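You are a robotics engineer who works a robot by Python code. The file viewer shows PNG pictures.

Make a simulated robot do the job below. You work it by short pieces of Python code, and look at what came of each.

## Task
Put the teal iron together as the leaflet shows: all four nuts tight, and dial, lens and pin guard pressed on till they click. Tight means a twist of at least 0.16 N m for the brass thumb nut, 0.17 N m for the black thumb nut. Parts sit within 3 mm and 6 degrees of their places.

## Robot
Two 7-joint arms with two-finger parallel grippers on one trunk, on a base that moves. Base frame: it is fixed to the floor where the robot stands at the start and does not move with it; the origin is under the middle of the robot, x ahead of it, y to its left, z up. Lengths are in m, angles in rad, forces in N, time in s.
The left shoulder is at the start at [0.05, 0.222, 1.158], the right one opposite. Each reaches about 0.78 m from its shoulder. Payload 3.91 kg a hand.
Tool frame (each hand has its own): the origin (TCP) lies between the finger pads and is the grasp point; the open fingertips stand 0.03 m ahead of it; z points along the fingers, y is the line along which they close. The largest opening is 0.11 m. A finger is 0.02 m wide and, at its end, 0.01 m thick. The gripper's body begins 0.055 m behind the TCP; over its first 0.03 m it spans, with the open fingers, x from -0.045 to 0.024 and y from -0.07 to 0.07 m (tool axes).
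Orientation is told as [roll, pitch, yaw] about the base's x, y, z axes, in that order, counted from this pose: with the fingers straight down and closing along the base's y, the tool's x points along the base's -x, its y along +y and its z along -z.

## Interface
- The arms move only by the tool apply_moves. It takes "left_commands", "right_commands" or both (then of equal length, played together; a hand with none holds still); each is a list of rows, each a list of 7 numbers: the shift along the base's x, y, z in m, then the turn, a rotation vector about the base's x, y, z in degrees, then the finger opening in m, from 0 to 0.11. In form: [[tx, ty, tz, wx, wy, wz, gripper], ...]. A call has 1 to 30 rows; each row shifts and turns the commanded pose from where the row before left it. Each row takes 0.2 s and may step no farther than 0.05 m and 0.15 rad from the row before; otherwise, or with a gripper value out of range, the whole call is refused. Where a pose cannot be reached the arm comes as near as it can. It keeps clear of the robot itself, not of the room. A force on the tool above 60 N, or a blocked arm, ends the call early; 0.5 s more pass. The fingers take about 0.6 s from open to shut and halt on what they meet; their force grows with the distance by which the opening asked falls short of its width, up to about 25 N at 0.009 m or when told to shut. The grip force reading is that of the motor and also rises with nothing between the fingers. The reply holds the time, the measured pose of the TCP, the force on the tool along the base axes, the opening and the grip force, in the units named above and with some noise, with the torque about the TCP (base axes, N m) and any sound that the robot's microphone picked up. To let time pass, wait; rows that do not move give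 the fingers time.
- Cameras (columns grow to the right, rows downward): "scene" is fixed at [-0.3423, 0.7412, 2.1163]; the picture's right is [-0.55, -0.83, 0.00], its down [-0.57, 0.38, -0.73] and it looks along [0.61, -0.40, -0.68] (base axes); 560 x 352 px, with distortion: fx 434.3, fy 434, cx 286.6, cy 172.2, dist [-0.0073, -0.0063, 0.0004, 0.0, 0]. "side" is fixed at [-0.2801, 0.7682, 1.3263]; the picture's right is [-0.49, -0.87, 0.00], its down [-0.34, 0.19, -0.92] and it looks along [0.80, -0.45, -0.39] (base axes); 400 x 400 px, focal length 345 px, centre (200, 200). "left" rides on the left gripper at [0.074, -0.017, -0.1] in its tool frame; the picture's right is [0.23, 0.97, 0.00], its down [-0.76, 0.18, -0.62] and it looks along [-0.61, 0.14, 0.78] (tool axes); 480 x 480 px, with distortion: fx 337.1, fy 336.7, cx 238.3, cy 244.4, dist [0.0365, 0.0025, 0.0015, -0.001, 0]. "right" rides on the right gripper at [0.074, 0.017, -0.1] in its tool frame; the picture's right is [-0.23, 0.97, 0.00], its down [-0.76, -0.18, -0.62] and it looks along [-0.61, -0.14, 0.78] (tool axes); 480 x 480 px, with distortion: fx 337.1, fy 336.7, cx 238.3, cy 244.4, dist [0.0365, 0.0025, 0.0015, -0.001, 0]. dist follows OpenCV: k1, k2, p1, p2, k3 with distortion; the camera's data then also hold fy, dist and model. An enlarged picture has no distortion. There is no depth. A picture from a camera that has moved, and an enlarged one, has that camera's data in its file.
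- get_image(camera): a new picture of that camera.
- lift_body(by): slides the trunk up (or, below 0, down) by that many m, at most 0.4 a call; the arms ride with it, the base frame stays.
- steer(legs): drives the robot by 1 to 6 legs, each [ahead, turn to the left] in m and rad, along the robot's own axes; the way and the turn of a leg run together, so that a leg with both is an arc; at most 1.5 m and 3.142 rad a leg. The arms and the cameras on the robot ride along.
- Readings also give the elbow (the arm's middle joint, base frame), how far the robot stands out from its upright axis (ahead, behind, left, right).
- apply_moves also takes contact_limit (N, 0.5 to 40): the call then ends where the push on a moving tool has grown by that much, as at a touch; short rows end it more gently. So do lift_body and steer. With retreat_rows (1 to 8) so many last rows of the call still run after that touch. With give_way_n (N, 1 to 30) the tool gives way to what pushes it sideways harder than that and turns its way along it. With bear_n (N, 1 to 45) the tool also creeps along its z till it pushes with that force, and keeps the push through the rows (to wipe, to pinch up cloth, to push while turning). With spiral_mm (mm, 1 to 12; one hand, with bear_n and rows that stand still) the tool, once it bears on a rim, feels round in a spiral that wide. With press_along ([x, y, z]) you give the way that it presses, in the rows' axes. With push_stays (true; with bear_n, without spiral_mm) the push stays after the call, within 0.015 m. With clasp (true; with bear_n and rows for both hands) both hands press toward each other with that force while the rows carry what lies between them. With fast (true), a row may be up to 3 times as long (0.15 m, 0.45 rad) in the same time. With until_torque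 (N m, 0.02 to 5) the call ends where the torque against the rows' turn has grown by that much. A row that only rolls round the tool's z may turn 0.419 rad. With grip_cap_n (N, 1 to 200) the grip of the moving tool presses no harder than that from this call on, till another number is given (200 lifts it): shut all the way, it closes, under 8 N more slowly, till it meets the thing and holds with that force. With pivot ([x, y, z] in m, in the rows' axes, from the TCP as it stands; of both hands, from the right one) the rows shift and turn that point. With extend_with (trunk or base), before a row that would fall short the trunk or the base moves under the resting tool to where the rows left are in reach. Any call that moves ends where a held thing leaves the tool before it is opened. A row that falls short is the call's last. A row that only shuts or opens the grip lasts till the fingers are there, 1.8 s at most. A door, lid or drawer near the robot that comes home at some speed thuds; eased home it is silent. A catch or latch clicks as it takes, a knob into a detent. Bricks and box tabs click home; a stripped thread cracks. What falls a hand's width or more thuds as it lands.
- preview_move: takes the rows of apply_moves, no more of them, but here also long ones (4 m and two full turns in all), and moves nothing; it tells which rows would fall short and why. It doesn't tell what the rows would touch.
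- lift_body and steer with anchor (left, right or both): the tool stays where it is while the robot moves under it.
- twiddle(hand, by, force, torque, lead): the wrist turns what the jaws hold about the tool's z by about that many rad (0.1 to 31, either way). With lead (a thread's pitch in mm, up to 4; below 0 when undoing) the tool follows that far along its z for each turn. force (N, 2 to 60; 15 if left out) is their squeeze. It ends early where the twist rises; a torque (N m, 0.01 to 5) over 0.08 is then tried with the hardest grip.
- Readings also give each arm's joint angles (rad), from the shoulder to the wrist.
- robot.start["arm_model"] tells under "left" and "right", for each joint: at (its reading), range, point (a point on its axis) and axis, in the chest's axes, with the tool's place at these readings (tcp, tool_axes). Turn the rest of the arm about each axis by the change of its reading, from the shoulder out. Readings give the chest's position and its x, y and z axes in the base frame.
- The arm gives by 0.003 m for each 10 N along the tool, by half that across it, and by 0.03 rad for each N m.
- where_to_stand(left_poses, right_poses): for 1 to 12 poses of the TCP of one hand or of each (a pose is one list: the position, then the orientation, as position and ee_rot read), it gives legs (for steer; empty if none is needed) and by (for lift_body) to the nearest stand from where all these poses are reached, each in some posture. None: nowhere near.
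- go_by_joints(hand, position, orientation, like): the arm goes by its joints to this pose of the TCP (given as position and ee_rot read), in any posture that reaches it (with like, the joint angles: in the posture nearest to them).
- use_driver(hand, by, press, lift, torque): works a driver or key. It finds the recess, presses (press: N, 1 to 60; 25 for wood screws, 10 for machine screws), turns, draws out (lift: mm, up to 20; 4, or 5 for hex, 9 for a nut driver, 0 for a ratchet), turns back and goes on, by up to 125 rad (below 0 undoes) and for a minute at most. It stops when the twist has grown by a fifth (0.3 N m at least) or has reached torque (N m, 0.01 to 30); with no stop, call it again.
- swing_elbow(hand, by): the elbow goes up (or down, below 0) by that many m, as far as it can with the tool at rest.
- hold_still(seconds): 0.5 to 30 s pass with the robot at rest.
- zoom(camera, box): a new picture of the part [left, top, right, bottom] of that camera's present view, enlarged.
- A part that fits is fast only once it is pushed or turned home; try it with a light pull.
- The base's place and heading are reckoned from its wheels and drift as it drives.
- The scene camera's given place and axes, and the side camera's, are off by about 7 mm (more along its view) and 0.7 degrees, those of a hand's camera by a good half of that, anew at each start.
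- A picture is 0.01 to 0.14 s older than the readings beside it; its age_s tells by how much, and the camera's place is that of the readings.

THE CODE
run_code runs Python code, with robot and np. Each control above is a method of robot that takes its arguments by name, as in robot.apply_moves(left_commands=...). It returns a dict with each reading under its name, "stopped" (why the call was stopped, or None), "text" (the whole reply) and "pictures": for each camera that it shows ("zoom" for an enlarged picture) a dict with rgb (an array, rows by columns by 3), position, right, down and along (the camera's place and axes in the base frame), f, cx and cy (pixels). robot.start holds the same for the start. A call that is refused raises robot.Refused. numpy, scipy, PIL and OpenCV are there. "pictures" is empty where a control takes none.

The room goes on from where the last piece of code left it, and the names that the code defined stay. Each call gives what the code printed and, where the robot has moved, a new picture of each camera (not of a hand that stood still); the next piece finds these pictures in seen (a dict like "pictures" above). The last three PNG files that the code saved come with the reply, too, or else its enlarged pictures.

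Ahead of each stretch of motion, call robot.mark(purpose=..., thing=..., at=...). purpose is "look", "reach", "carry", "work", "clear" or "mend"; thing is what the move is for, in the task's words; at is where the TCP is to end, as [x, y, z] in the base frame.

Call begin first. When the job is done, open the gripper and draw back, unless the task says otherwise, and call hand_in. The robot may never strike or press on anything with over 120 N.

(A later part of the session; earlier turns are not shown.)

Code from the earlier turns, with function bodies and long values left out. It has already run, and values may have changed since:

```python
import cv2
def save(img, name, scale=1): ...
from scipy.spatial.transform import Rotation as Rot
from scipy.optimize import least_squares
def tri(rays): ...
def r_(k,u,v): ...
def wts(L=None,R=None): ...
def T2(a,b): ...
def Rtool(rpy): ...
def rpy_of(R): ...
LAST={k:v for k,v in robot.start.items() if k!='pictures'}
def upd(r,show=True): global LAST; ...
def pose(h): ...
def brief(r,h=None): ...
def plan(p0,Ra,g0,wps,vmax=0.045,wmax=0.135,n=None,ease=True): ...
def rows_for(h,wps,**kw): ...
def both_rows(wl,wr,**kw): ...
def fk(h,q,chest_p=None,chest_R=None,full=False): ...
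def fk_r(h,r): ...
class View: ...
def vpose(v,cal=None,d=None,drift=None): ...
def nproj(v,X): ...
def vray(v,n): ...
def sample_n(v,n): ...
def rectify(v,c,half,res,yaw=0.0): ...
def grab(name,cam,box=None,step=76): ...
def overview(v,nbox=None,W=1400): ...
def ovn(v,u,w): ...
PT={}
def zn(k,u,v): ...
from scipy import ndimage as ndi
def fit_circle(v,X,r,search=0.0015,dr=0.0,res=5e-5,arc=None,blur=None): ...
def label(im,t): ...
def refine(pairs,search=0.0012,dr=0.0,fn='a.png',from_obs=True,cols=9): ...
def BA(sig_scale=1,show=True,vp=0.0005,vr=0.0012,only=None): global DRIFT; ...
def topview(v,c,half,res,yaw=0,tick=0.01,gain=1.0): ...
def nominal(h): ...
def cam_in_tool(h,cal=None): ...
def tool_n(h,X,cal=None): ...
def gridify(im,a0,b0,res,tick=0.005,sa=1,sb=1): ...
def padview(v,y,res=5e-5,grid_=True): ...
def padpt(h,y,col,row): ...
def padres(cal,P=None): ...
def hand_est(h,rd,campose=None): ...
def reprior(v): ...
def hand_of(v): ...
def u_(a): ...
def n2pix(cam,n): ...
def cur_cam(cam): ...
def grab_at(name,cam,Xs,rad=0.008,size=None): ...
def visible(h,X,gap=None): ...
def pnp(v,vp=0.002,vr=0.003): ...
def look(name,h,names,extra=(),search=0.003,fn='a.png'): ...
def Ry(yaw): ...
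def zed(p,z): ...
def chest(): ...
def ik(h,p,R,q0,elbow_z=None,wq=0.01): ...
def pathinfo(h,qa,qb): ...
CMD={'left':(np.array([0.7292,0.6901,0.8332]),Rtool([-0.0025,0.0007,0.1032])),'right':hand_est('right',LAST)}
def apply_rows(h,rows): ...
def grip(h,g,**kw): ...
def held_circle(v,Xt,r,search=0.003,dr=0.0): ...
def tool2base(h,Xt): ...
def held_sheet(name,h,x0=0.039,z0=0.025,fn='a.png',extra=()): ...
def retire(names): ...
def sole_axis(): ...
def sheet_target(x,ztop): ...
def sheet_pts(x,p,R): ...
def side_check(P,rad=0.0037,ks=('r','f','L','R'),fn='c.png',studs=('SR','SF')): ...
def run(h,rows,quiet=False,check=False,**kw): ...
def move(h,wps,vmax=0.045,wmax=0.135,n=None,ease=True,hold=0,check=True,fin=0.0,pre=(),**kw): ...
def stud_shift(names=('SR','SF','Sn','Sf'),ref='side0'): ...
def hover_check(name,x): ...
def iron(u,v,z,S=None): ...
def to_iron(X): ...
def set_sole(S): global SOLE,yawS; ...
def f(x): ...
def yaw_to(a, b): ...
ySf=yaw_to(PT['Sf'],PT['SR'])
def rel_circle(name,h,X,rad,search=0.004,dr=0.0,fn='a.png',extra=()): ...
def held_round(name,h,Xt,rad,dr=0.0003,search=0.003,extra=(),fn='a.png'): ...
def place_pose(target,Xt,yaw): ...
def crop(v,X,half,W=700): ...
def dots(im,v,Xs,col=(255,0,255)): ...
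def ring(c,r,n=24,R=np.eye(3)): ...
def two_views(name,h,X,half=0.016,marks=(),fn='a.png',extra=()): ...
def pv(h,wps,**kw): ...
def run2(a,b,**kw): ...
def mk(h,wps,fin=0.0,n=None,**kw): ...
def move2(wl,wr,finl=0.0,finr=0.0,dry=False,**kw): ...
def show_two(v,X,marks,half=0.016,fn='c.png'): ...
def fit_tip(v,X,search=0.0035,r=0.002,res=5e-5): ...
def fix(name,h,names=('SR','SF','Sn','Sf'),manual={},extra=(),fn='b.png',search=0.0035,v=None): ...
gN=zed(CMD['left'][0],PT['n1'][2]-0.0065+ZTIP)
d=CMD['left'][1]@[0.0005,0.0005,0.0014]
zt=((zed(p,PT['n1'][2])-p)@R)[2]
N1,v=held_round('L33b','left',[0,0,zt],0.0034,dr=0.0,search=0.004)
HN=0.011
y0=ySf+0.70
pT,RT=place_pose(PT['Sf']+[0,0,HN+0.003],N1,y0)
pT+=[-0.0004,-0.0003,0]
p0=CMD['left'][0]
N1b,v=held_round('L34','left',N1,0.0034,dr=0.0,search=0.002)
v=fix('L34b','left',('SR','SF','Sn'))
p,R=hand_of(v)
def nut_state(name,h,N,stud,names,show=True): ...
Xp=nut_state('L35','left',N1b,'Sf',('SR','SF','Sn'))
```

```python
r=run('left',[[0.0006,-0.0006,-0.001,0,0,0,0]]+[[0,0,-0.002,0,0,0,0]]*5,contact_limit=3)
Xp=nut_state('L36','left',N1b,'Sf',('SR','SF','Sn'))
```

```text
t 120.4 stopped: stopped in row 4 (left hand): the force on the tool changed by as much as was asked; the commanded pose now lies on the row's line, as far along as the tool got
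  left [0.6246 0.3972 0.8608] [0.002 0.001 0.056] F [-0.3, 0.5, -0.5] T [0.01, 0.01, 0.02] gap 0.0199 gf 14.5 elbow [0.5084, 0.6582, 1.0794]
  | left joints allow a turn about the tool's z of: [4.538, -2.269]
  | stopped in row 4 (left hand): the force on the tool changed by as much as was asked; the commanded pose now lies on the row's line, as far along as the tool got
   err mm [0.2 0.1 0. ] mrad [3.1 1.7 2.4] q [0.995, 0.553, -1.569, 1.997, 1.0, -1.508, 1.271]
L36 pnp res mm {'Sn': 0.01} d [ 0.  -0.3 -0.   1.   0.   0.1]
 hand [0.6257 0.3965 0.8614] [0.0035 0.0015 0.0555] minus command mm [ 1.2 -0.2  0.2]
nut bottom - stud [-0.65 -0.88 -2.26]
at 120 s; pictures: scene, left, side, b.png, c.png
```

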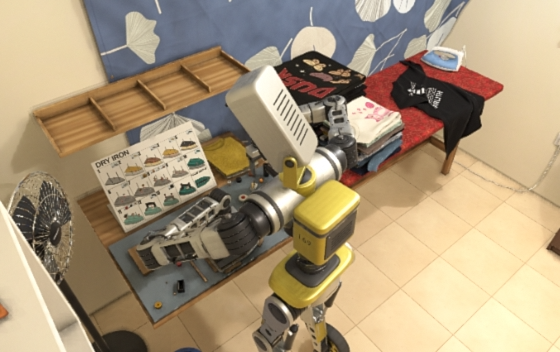

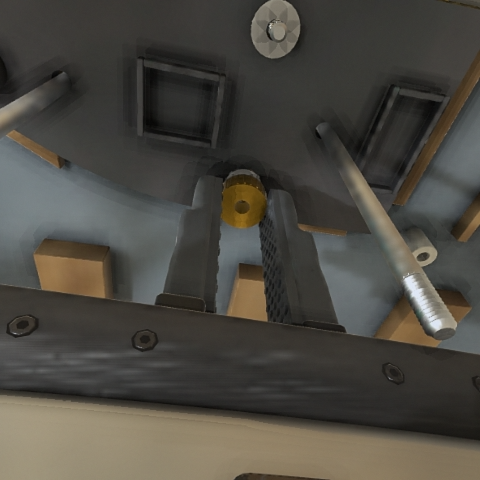

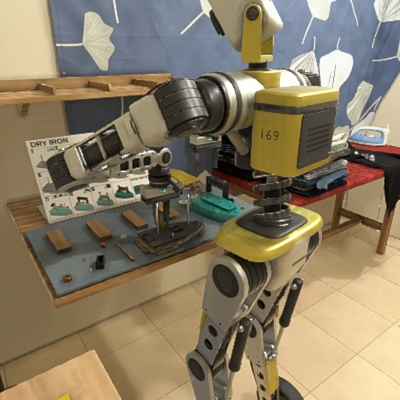

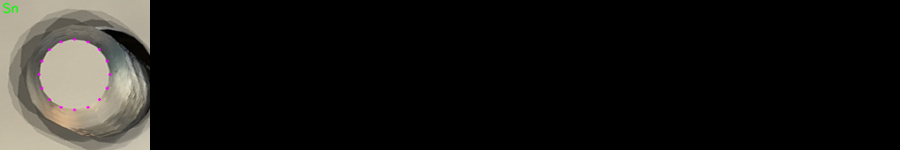

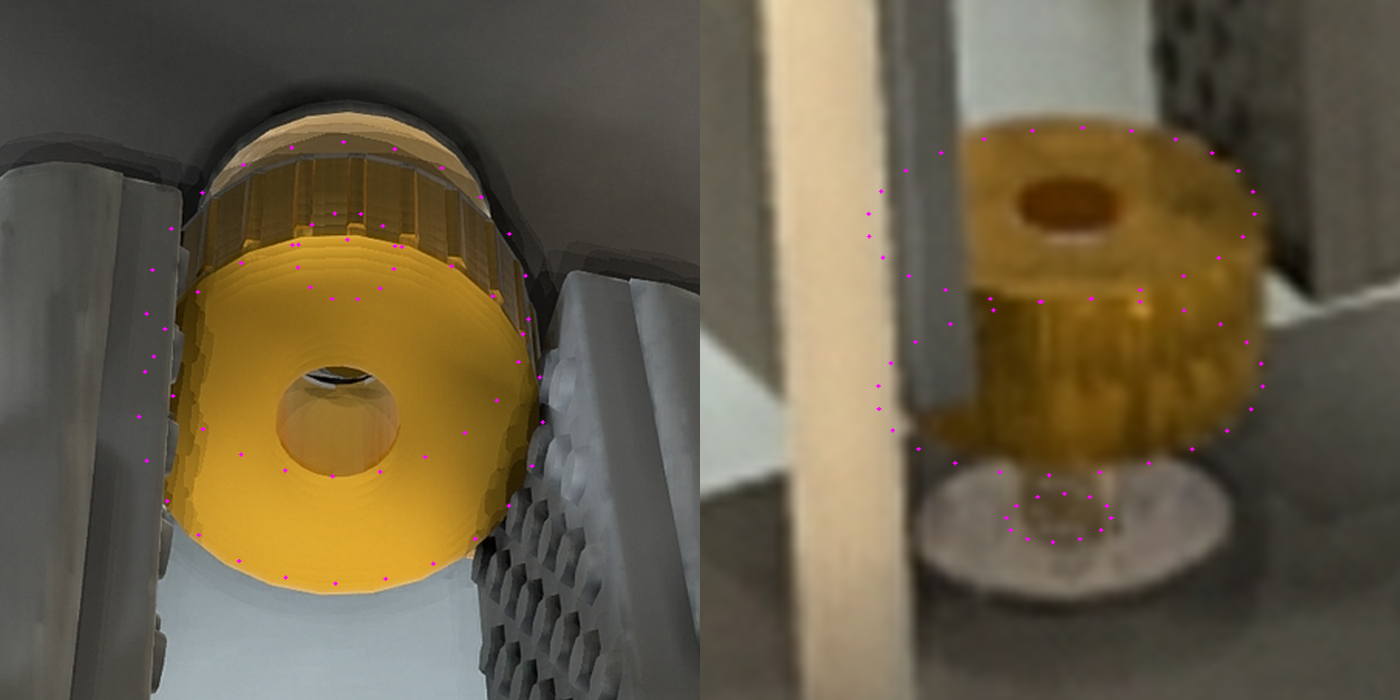

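```python
def fit_nut(v,X0,r=0.011,rh=0.0034,H=0.011,fn='a.png',hole=True,yaw=None):
    """pose of a nut from its top rim, hole and lower front rim in a hand view; returns top centre, axis"""
    X0=np.array(X0); im=crop(v,X0,r+0.009,800); g=ndi.gaussian_filter(np.log(im+15),(1.5,1.5,0))
    p,Rh=hand_of(v); a0=np.arctan2(Rh[1,0],Rh[0,0])
    arc=lambda c,w,n: a0+c+np.linspace(-w,w,n)
    parts=[(r,0,arc(0,0.75,25)),(r,0,arc(np.pi,0.75,25)),(r,-H,arc(0,0.7,25))]+([(rh,0,arc(0,np.pi,36))] if hole else [])
    def model(x,grow=0):
        Rn=Rot.from_rotvec([x[3],x[4],0]).as_matrix()
        return np.vstack([np.stack([(rr+grow)*np.cos(t),(rr+grow)*np.sin(t),0*t+z],1) for rr,z,t in parts])@Rn.T+X0+x[:3]
    pix=lambda X:(nproj(v,X)-v.ov[:2])*v.ov[2]-.5
    x=np.zeros(5)
    for w in (28,18,10,6,4):
        q=pix(model(x)); n=pix(model(x,1e-4))-q; n/=np.linalg.norm(n,axis=1,keepdims=True); ts=np.arange(-w,w+.1,0.5)
        S=q[:,None]+ts[None,:,None]*n[:,None]; prof=cv2.remap(g.astype(np.float32),S[...,0].astype(np.float32),S[...,1].astype(np.float32),cv2.INTER_LINEAR)
        G=np.linalg.norm(np.gradient(prof,axis=1),axis=-1); E=q+ts[G.argmax(1)][:,None]*n
        f=lambda x: np.r_[((pix(model(x))-E)*n).sum(1),x[2]/0.0015,x[3:]/0.1]
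        x=least_squares(f,x,x_scale=[1e-3]*3+[0.05]*2,loss='cauchy',f_scale=max(1,w/6)).x
    save(dots(im,v,model(x)),fn); ax=Rot.from_rotvec([x[3],x[4],0]).apply([0,0,1]); return X0+x[:3],ax
def nut_now(name,h,stud,names,N,fn='a.png'):
    v=fix(name,h,names); p,R=hand_of(v); v2=grab_at(name+'x',h,[p+R@N],rad=0.02); v2.d=v.d.copy()
    X,ax=fit_nut(v2,p+R@N,fn=fn); print('nut top - stud',np.round((X-PT[stud])*1000,2),'lean deg',np.round(np.degrees(ax[:2]),1),'top in tool',(X-p)@R,'hand - stud',np.round((p-PT[stud])*1000,2))
    return X,ax,p,R
def visible(h,X,gap=None):
    p,R=hand_est(h,LAST); T=(np.asarray(X)-p)@R; c,_=cam_in_tool(h); d=T-c; gap=LAST[h+'_finger_gap'] if gap is None else gap
    uv=n2pix(h,tool_n(h,T))
    if not(6<uv[0]<474 and 6<uv[1]<474) or d[2]<=0: return False
    if T[2]>-0.055 and (c+d*(-0.055-c[2])/d[2])[0]<0.0255: return False
    if T[2]<=-0.055: return T[0]>0.025
    for z in np.linspace(-0.055,min(0.03,T[2]-1e-4),40):
        q=c+d*(z-c[2])/d[2]
        if abs(q[0])<0.0125 and gap/2-0.002<abs(q[1])<gap/2+(0.012 if z>0 else 0.02): return False
    return True
X,ax,p,R=nut_now('L37','left','Sf',('SR','SF','Sn'),N1b,fn='c.png')
r=run('left',[[0.001,0.0007,-0.0004,0,0,0,0],[0,0,0,0,0,0,0],[0,0,0,0,0,0,0]])
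X,ax,p,R=nut_now('L38','left','Sf',('SR','SF','Sn'),N1b)
```

```text
L37 pnp res mm {'SR': 0.0, 'Sn': 0.01} d [ 0.  -0.2 -0.   1.   0.   0.1]
 hand [0.6257 0.3965 0.8614] [0.0035 0.0016 0.0555] minus command mm [ 1.2 -0.2  0.2]
nut top - stud [-2.55 -1.76 12.31] lean deg [ 0.1 -2.5] top in tool [ 0.0021 -0.0005  0.0219] hand - stud [-0.43 -1.26 34.23]
t 121.1 stopped: None
  left [0.6247 0.3965 0.8626] [0.002 0.001 0.056] F [-0.6, 0.9, -0.2] T [0.03, 0.06, -0.01] gap 0.0199 gf 14.9 elbow [0.5084, 0.6582, 1.0794]
  | left joints allow a turn about the tool's z of: [4.538, -2.269]
   err mm [-0.3 -1.   1.8] mrad [3.  2.  2.6] q [0.997, 0.552, -1.566, 1.995, 1.004, -1.51, 1.269]
L38 pnp res mm {'SR': 0.02, 'Sn': 0.02} d [-0.3 -0.3  0.1  0.3 -0.2 -0.6]
 hand [0.6264 0.396  0.8625] [0.0032 0.002  0.056 ] minus command mm [ 0.9 -1.4  1.7]
nut top - stud [ 1.09 -1.28  8.46] lean deg [-4.8 -3.2] top in tool [-0.0009  0.0004  0.0268] hand - stud [ 0.29 -1.77 35.29]
at 121 s; pictures: scene, side, c.png, b.png, a.png
```

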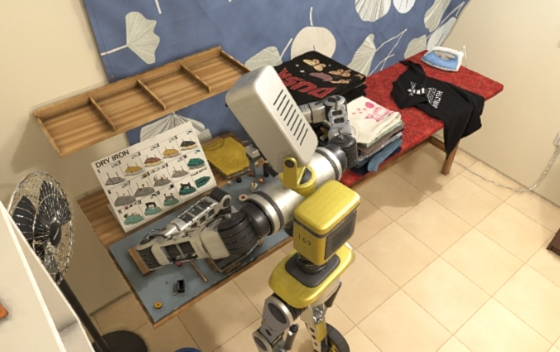

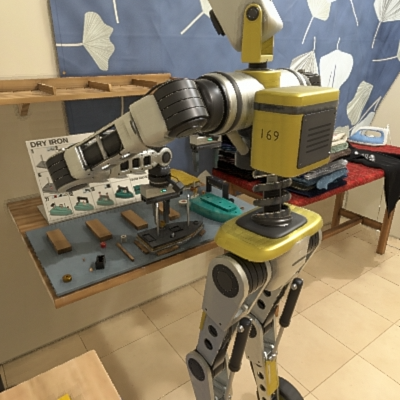

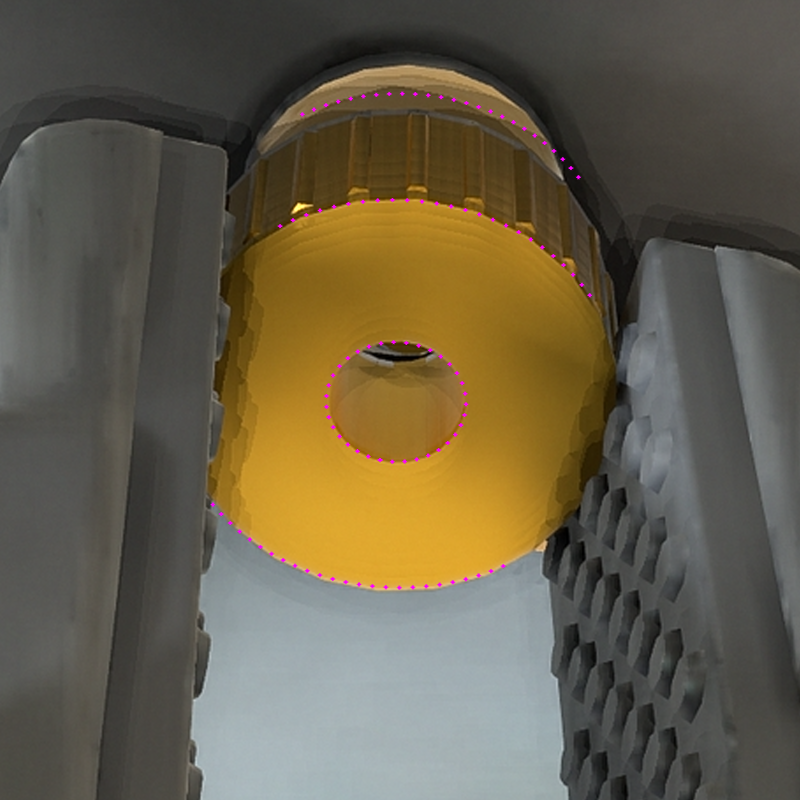

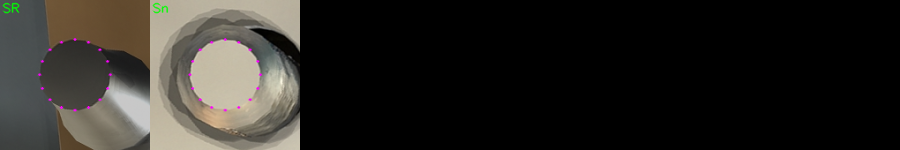

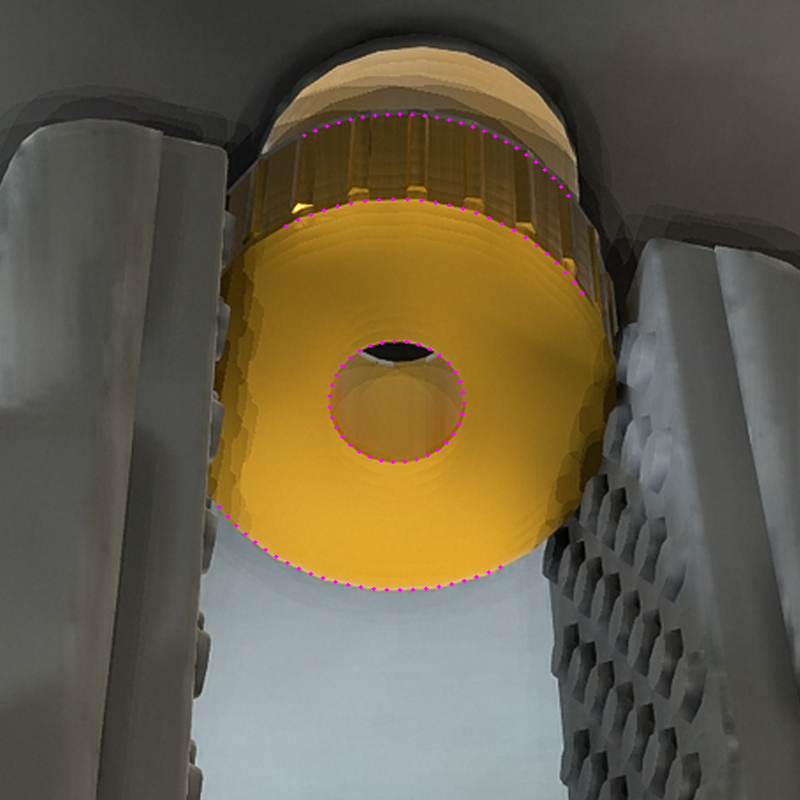

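```python
c=cam_in_tool('left')[0]; Tt=(X-p)@R; Tt=c+(Tt-c)*(0.0256-c[2])/(Tt[2]-c[2]); Xt=p+R@Tt
Dq=Rot.align_vectors([[0,0,1]],[ax])[0]; print(np.degrees(Dq.as_rotvec()),Tt)
top_goal=PT['Sf']+[0,0,HN-0.0005]
p_goal=top_goal-Dq.apply(Xt-p); d=p_goal-p; w=np.degrees(Dq.as_rotvec()); print('shift',d*1000)
N1c=Tt.copy(); AXT=R.T@ax
r=run('left',[[*(d/2+[0,0,0.0005]),*(w/2),0],[*(d/2-[0,0,0.0005]),*(w/2),0],[0,0,0,0,0,0,0]])
X,ax,p,R=nut_now('L39','left','Sf',('SR','SF','Sn'),N1c)
vs=grab_at('sideW','side',[PT['Sf']]); save(dots(crop(vs,PT['Sf'],0.02),vs,np.vstack([ring(PT['Sf']-[0,0,0.0108],0.003,12),ring(X,0.011),ring(X-HN*ax,0.011)])),'c.png')
```

```text
[-3.2098  4.7889  0.    ] [-0.0001  0.0002  0.0256]
shift [1.7862 2.9536 0.7037]
t 122.0 stopped: None
  left [0.6259 0.4    0.8631] [-0.05   0.088  0.052] F [-0.3, -0.5, -0.6] T [-0.04, 0.01, -0.05] gap 0.0199 gf 14.7 elbow [0.509, 0.6626, 1.085]
  | left joints allow a turn about the tool's z of: [4.363, -2.269]
   err mm [-0.8 -0.2  1.5] mrad [2.3 1.2 1.5] q [0.993, 0.572, -1.527, 1.944, 1.119, -1.485, 1.182]
L39 pnp res mm {'SR': 0.03, 'Sn': 0.03} d [-0.2 -0.5  0.2  0.2  0.  -0.7]
 hand [0.6278 0.3999 0.8628] [-0.0486  0.0865  0.053 ] minus command mm [ 0.5 -0.4  1.3]
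nut top - stud [0.19 1.11 9.06] lean deg [-0.3  0. ] top in tool [-0.0008  0.0003  0.0266] hand - stud [ 1.68  2.15 35.62]
at 122 s; pictures: scene, left, side, b.png, a.png, c.png
```

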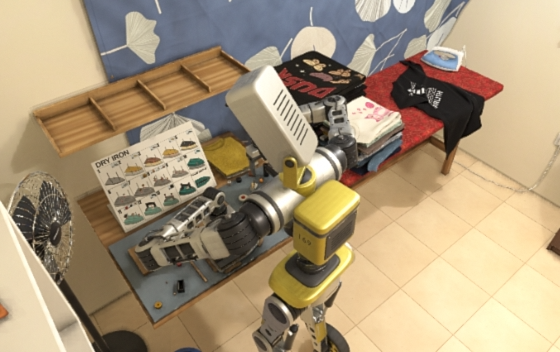

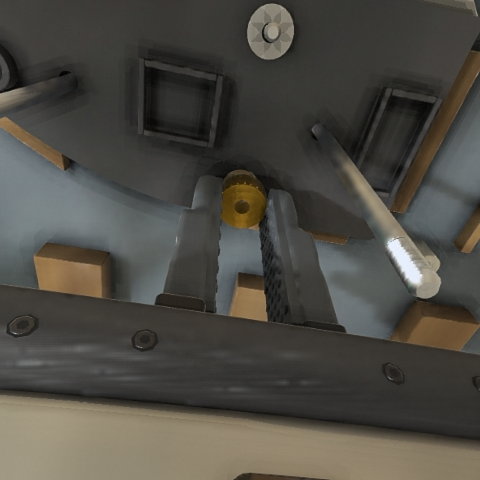

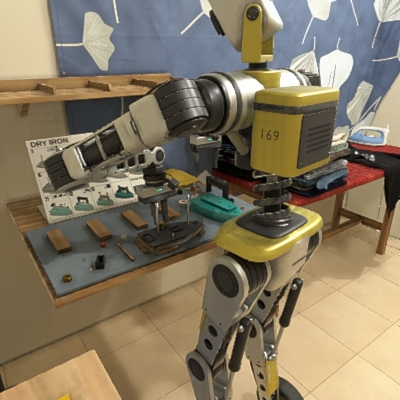

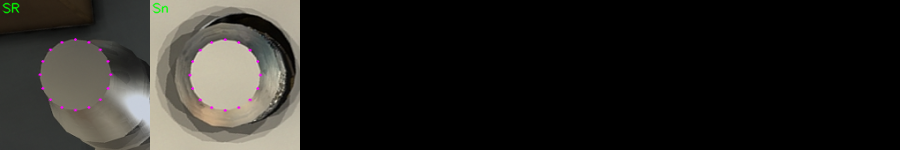

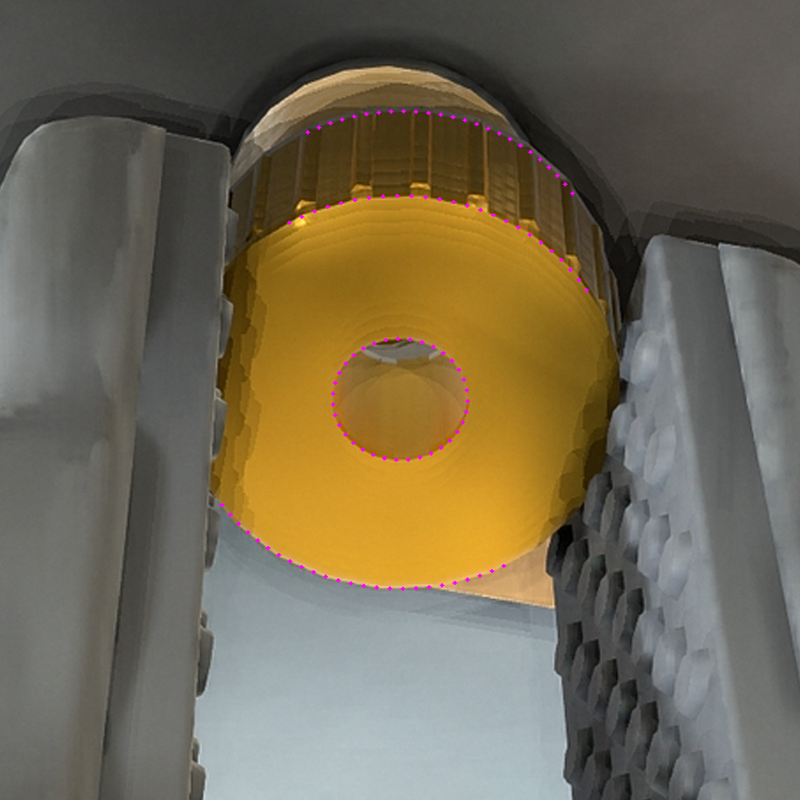

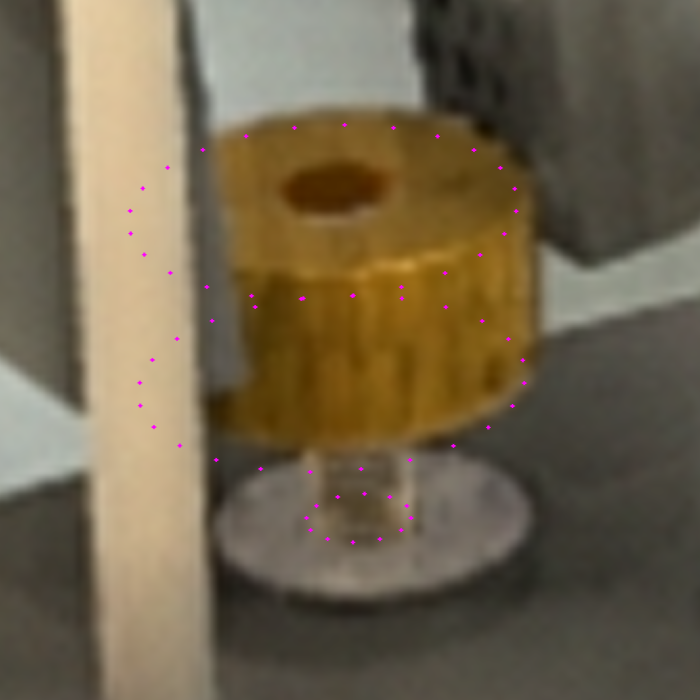

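```python
def nut_now(name,h,stud,names,N,fn='a.png',side=True):
    v=fix(name,h,names); p,R=hand_of(v); v2=grab_at(name+'x',h,[p+R@N],rad=0.02); v2.d=v.d.copy()
    X,ax=fit_nut(v2,p+R@N,fn=fn); c=vpose(v2)[0]; Xk=c+(X-c)*(N[2]-cam_in_tool(h)[0][2])/((X-c)@R[:,2])
    print('nut top - stud (depth as gripped)',np.round((Xk-PT[stud])*1000,2),'lean deg',np.round(np.degrees(ax[:2]),1),'top in tool',(Xk-p)@R,'hand - stud',np.round((p-PT[stud])*1000,2))
    if side:
        vs=grab_at('sideW','side',[Xk]); Xs,rr,sc,vis=fit_circle(vs,Xk,0.0034,0.004); X2,e=tri([vray(v2,nproj(v2,X)),vray(vs,nproj(vs,Xs))])
        print(' with side camera',np.round((X2-PT[stud])*1000,2),'miss mm',round(e[0]*2000,2))
        save(dots(crop(vs,Xk-[0,0,0.008],0.02,600),vs,np.vstack([ring(PT[stud]-[0,0,0.0108],0.003,12),ring(X2,0.011),ring(X2,0.0034,12),ring(X2-HN*ax,0.011)])),'c.png')
        return X2,ax,p,R
    return Xk,ax,p,R
X,ax,p,R=nut_now('L40','left','Sf',('SR','SF','Sn'),N1c)
d=(PT['Sf']-X)*0.9; print(d)
r=run('left',[[d[0],d[1],-0.0005,0,0,0,0],[0,0,-0.0012,0,0,0,0],[0,0,-0.0012,0,0,0,0],[0,0,0,0,0,0,0],[0,0,0,0,0,0,0],[0,0,0,0,0,0,0]])
X,ax,p,R=nut_now('L41','left','Sf',('SR','SF','Sn'),N1c)
```

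```text
L40 pnp res mm {'SR': 0.03, 'Sn': 0.03} d [-0.2 -0.5  0.2  0.2  0.  -0.7]
 hand [0.6278 0.3999 0.8628] [-0.0486  0.0865  0.053 ] minus command mm [ 0.5 -0.4  1.3]
nut top - stud (depth as gripped) [-0.33  0.97 10.12] lean deg [-0.3  0. ] top in tool [-0.0001  0.0002  0.0256] hand - stud [ 1.68  2.15 35.62]
 with side camera [-0.86  0.75 11.01] miss mm 0.25
[ 0.0008 -0.0007 -0.0099]
t 123.3 stopped: None
  left [0.6281 0.4002 0.8602] [-0.048  0.086  0.052] F [0.4, -0.8, 0.0] T [0.02, -0.05, 0.01] gap 0.0199 gf 14.5 elbow [0.505, 0.6621, 1.082]
  | left joints allow a turn about the tool's z of: [4.363, -2.269]
   err mm [ 0.2 -0.1  1. ] mrad [ 3.4 -0.1  1.2] q [0.988, 0.564, -1.531, 1.93, 1.112, -1.478, 1.178]
L41 pnp res mm {'SR': 0.03, 'Sn': 0.03} d [-0.3 -0.6  0.2  0.4 -0.2 -0.6]
 hand [0.6293 0.3988 0.8591] [-0.0483  0.0857  0.0527] minus command mm [ 1.2 -0.8  0.5]
nut top - stud (depth as gripped) [ 1.19 -0.16  6.44] lean deg [6.  1.9] top in tool [-0.0002  0.0001  0.0256] hand - stud [ 3.14  1.08 31.93]
 with side camera [ 0.71 -0.33  7.31] miss mm 0.13
at 123 s; pictures: scene, left, side, b.png, a.png, c.png
```

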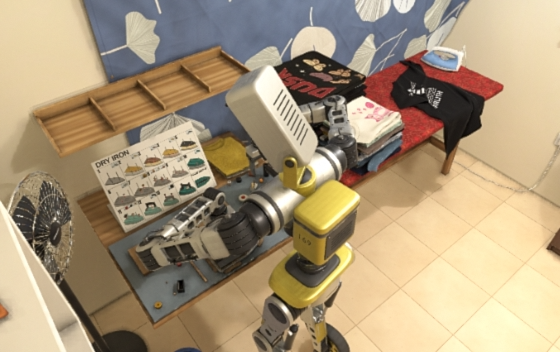

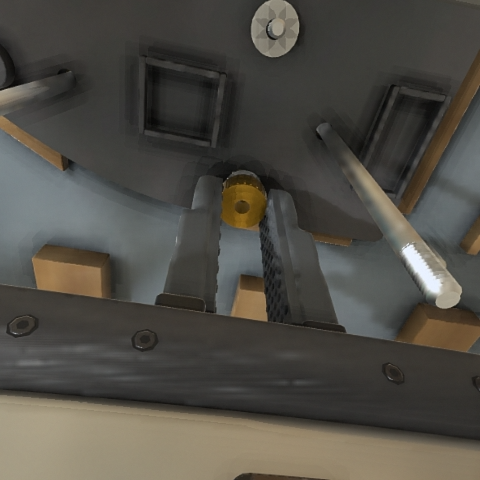

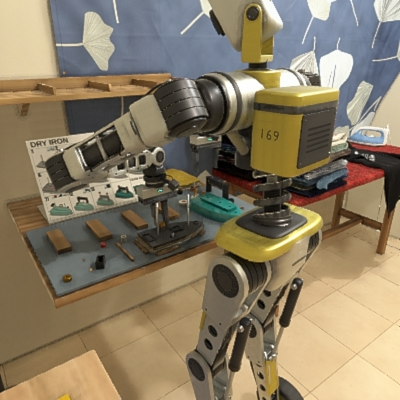

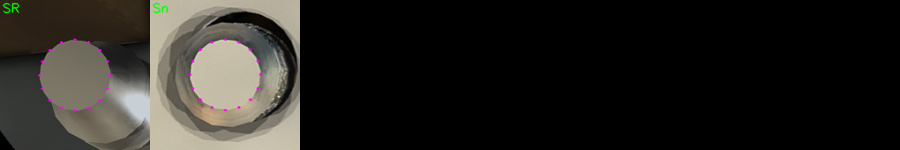

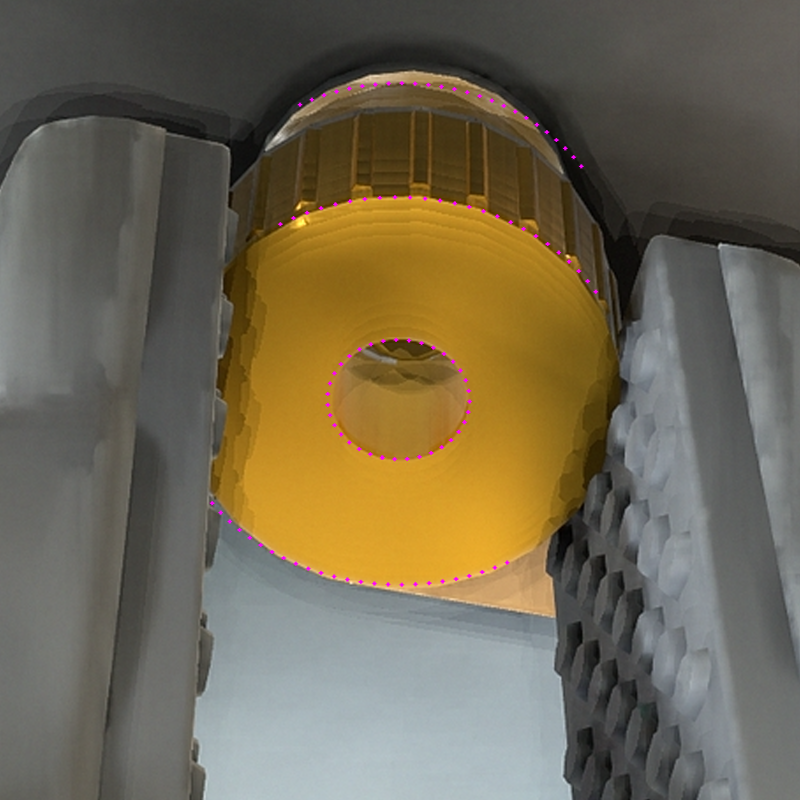

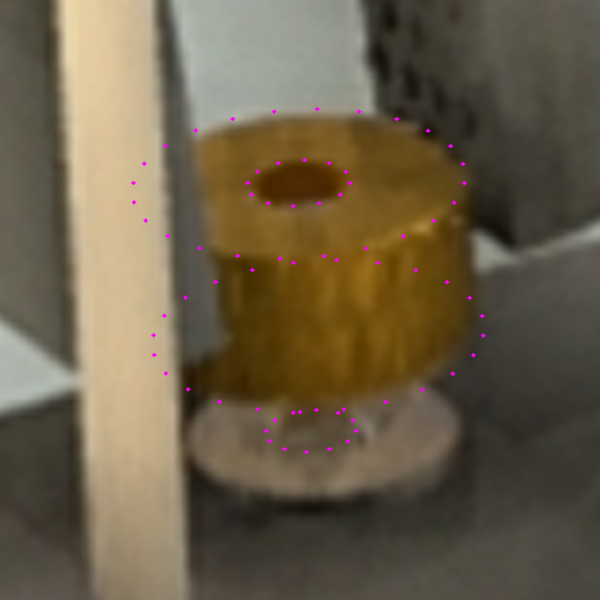

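```python
r=run('left',[[-0.0004,0.0002,-0.001,0,0,0,0]]+[[0,0,-0.0012,0,0,0,0]]*6,contact_limit=3)
X,ax,p,R=nut_now('L42','left','Sf',('SR','SF','Sn'),N1c)
```

```text
t 124.7 stopped: stopped in row 4 (left hand): the force on the tool changed by as much as was asked; the commanded pose now lies on the row's line, as far along as the tool got
  left [0.628  0.4    0.8561] [-0.048  0.086  0.052] F [0.7, -0.9, 0.7] T [0.01, -0.04, 0.03] gap 0.0199 gf 15.2 elbow [0.5053, 0.6617, 1.0823]
  | left joints allow a turn about the tool's z of: [4.363, -2.269]
  | stopped in row 4 (left hand): the force on the tool changed by as much as was asked; the commanded pose now lies on the row's line, as far along as the tool got
   err mm [ 0.1 -0.4  0. ] mrad [ 3.3 -0.8  0.3] q [0.983, 0.565, -1.534, 1.929, 1.105, -1.473, 1.176]
L42 pnp res mm {'SR': 0.03, 'Sn': 0.02} d [ 0.1  0.2 -0.2  0.5 -0.4 -0.8]
 hand [0.6286 0.3992 0.8561] [-0.0476  0.0851  0.0518] minus command mm [ 0.9 -0.7 -0.2]
nut top - stud (depth as gripped) [0.35 0.28 3.43] lean deg [0.4 0.5] top in tool [-0.      0.0001  0.0256] hand - stud [ 2.45  1.46 28.92]
 with side camera [0.07 0.2  3.98] miss mm 0.02
at 125 s; pictures: scene, left, side, b.png, a.png, c.png
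```

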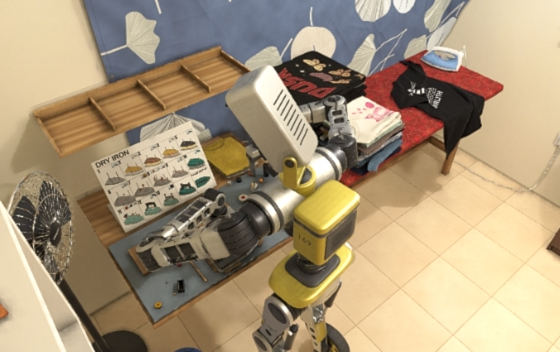

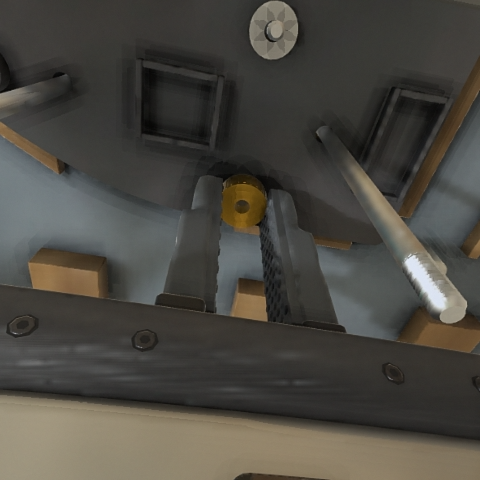

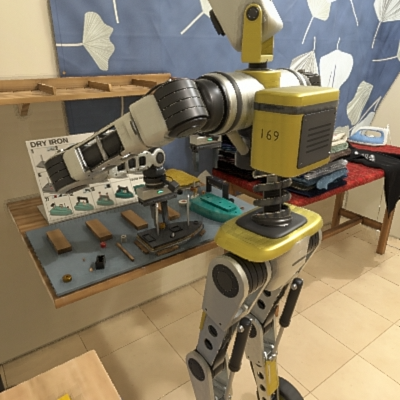

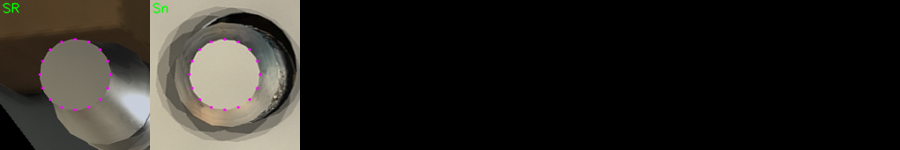

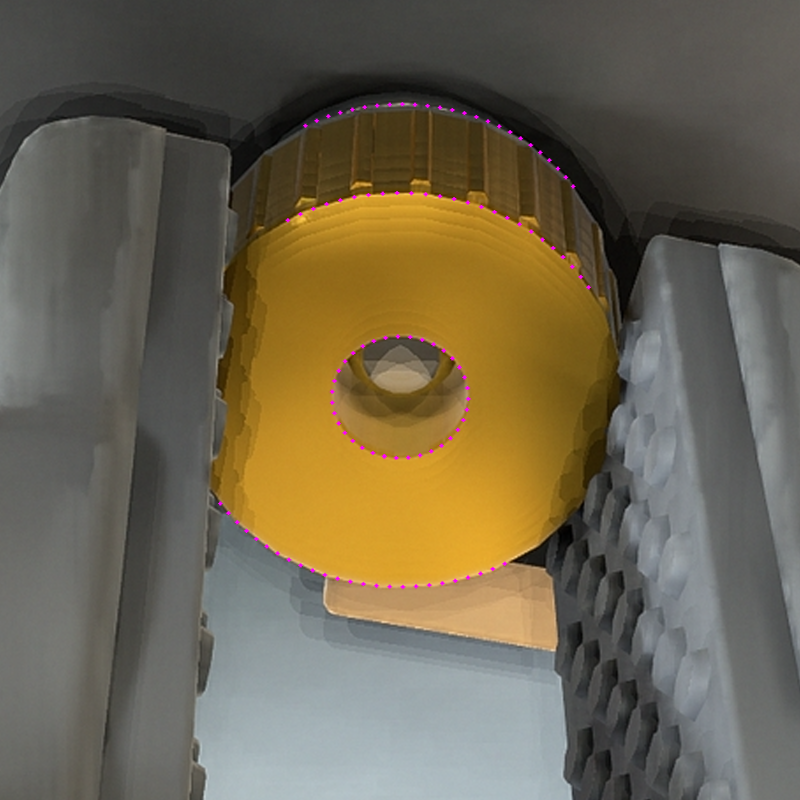

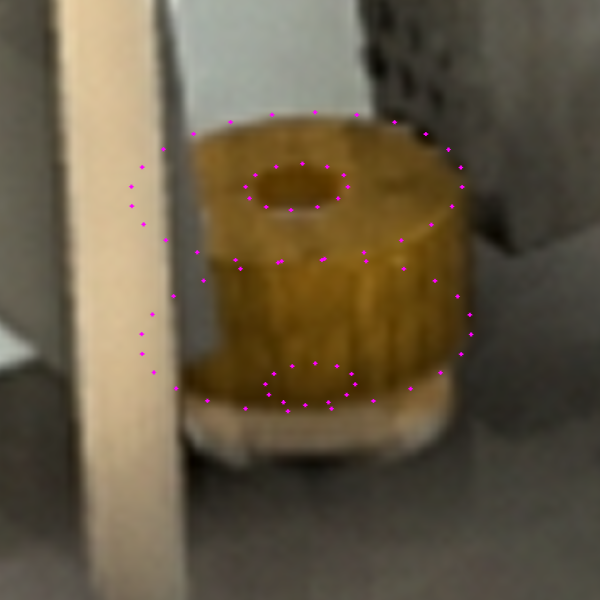

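```python
def turn_rows(h,angle,centre,dz,g,prof=(0.22,0.27,0.27,0.18,0.06),start=None):
    """turn about the vertical through centre (commanded frame)"""
    p,R=start or CMD[h]; rows=[]; p=p.copy()
    for a in prof:
        D=Rot.from_rotvec([0,0,angle*a]); off=p-zed(centre,p[2]); d=D.apply(off)-off+[0,0,dz*a]; p=p+d
        rows.append([*map(float,d),0,0,float(np.degrees(angle*a)),g])
    return rows
robot.mark(purpose='work',thing='brass thumb nut',at=zed(PT['Sf'],0.853).tolist())
ctr=CMD['left'][0]-(p-PT['Sf'])
rows=[[0,0,-0.0008,0,0,0,0]]+turn_rows('left',-1.40,ctr,-0.0003,0,prof=(0.1,0.16,0.16,0.16,0.16,0.16,0.1))+[[0,0,0,0,0,0,0]]
r=run('left',rows,until_torque=0.12)
X,ax,p,R=nut_now('L43','left','Sf',('SR','SF','Sn'),N1c)
```

```text
t 126.6 stopped: None
  left [0.6266 0.3963 0.8559] [-0.045  0.085 -1.349] F [-0.1, -0.4, 0.4] T [0.02, -0.02, 0.02] gap 0.0199 gf 14.7 elbow [0.5408, 0.6446, 1.1112]
  | left joints allow a turn about the tool's z of: [2.967, -3.491]
   err mm [-0.4 -0.2  0.7] mrad [ 0.9 -6.9 -1. ] q [1.157, 0.475, -1.752, 1.92, 1.127, -1.456, -0.072]
L43 pnp res mm {'SR': 0.03, 'Sn': 0.01} d [-0.1  0.   0.1  0.5  0.4 -0.7]
 hand [0.6277 0.3956 0.8559] [-0.0449  0.0852 -1.3495] minus command mm [ 0.6 -0.6  0.8]
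nut top - stud (depth as gripped) [ 0.11 -0.26  3.27] lean deg [ 0.2 -0.2] top in tool [-0.      0.0002  0.0256] hand - stud [ 1.55 -2.14 28.76]
 with side camera [-0.15  0.13  4.4 ] miss mm 0.25
at 127 s; pictures: scene, left, side, b.png, a.png, c.png
```

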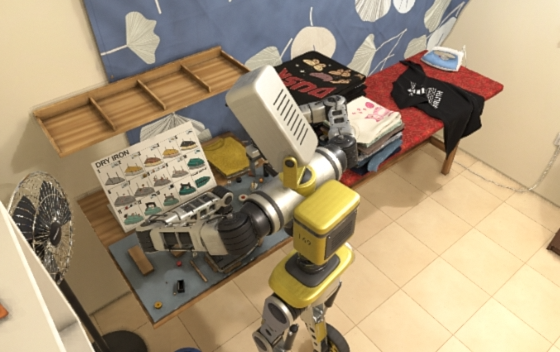

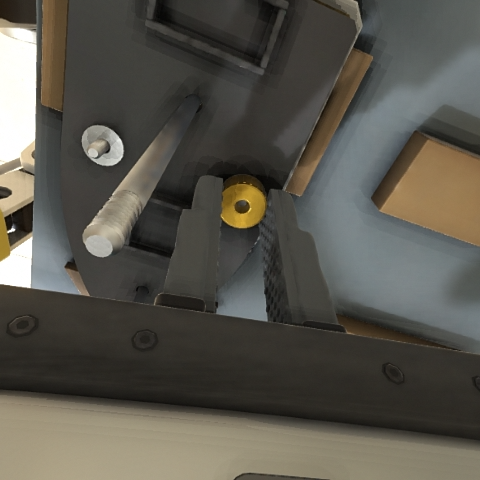

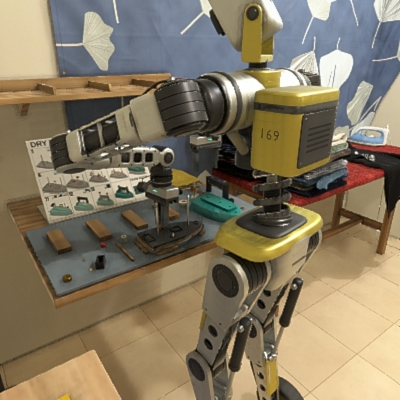

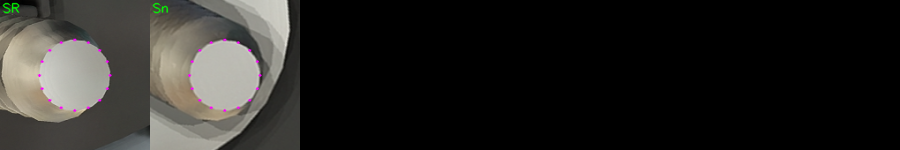

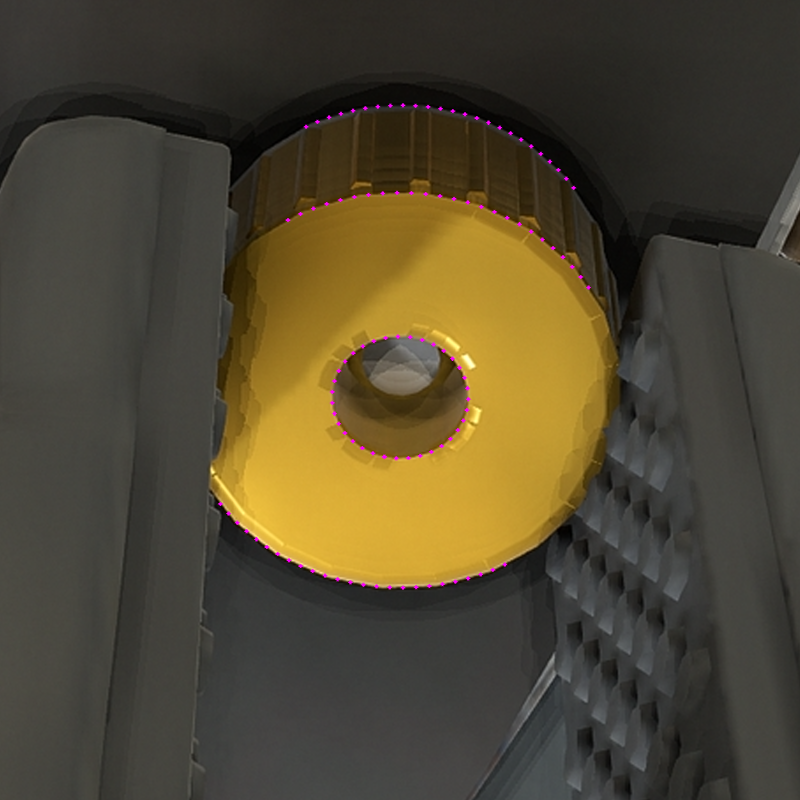

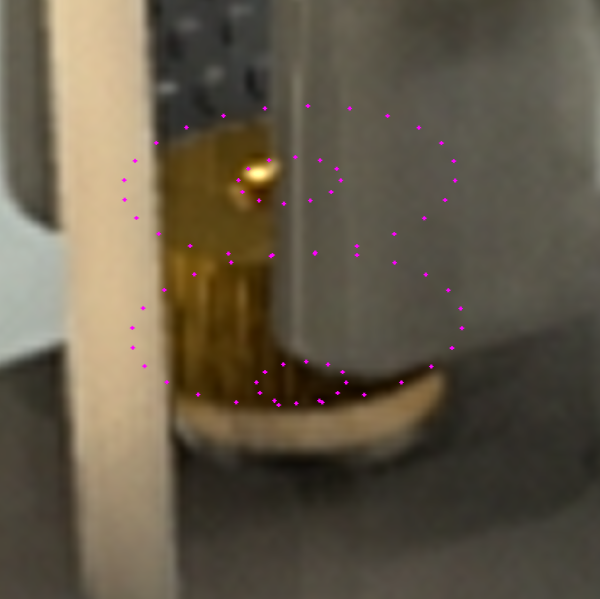

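```python
def stroke(h,centre,ztcp,yaw0,sweep=1.5,gopen=0.029,press=0.0006,lead=0.001,cap=10,tq=0.1,prof=(0.22,0.27,0.27,0.18,0.06),hold=0,first_open=True):
    p,R=CMD[h]; tgt=zed(centre,ztcp); d=tgt-p; w=Rot.from_matrix(Ry(yaw0)@R.T).as_rotvec(); pure=np.linalg.norm(w[:2])<2e-3 and np.linalg.norm(d)<0.0025
    rows=[[0,0,0,0,0,0,gopen]] if first_open else []
    if pure:
        w=np.array([0,0,w[2]]); back=(0.22,0.27,0.27,0.18,0.06) if abs(w[2])>0.8 else ((0.4,0.4,0.2) if abs(w[2])>0.02 else (1,))
    else: k=max(2,int(np.ceil(np.linalg.norm(w)/0.14))); back=[1/k]*k
    rows+=[[*(d*a),*np.degrees(w*a),gopen] for a in back]
    rows+=[[0,0,0,0,0,0,0.0]]
    dz=-lead*sweep/2/np.pi
    rows+=[[0,0,dz*a-(press if i==0 else 0),0,0,-np.degrees(sweep*a),0.0] for i,a in enumerate(prof)]+[[0,0,0,0,0,0,0.0]]*hold
    rows=[[float(x) for x in w_] for w_ in rows]
    r=run(h,rows,quiet=True,grip_cap_n=cap,until_torque=tq)
    odd=[l for l in r['text'].split('\n') if not l.startswith(('time_s','left_','right_','trunk travel','robot x','stands out','chest ')) and 'joints allow' not in l]
    print('t',r['time_s'],'pos',np.array(r[h+'_position']),'yaw',r[h+'_ee_rot'][2],'F',r[h+'_force'],'T',r[h+'_torque'],'gap',r[h+'_finger_gap'],'gf',r[h+'_grasp_force'],odd)
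    return r
ctr=PT['Sf']+[-0.0007,0.0004,0]; zc=0.8555
r=stroke('left',ctr,zc,ySf+0.75); zc-=0.00024
for i in range(3):
    if r['stopped']: break
    r=stroke('left',ctr,zc,ySf+0.75); zc-=0.00024
X,ax,p,R=nut_now('L44','left','Sf',('SR','SF','Sn'),np.array([0,0,0.0256]),side=False)
def side_nut(stud,fn='c.png',ref=None):
    vs=grab_at('sideW','side',[PT[stud]]); save(dots(crop(vs,PT[stud]-[0,0,0.005],0.018,700),vs,np.vstack([ring(PT[stud]-[0,0,0.0108],0.011,24),ring(PT[stud]+[0,0,0.0002],0.011,24)])),fn)
side_nut('Sf')
```

```text
t 131.6 pos [0.6244 0.3975 0.8556] yaw -1.401 F [-1.2, -1.9, 0.1] T [-0.05, -0.01, 0.03] gap 0.0203 gf 8.8 []
t 135.4 pos [0.6254 0.398  0.855 ] yaw -1.403 F [-3.4, -1.3, 4.0] T [0.0, 0.03, 0.05] gap 0.0209 gf 8.1 []
t 140.0 pos [0.6247 0.3966 0.8562] yaw -1.395 F [-0.8, 0.0, 3.6] T [0.02, 0.01, -0.02] gap 0.0212 gf 10.2 []
t 144.4 pos [0.6249 0.3964 0.8559] yaw -1.404 F [-1.9, -1.9, 2.7] T [-0.01, 0.05, 0.04] gap 0.0213 gf 8.9 []
L44 pnp res mm {'SR': 0.03, 'Sn': 0.01} d [ 0.1  0.2  0.   0.9  0.6 -1.3]
 hand [0.6261 0.3967 0.8545] [-0.0016 -0.0033 -1.4027] minus command mm [ 0.7 -1.4  0.6]
nut top - stud (depth as gripped) [ 0.2  -0.6   1.74] lean deg [ 0.1 -0.2] top in tool [0.0004 0.0003 0.0256] hand - stud [-0.02 -0.99 27.34]
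at 144 s; pictures: scene, left, side, b.png, a.png, c.png
```

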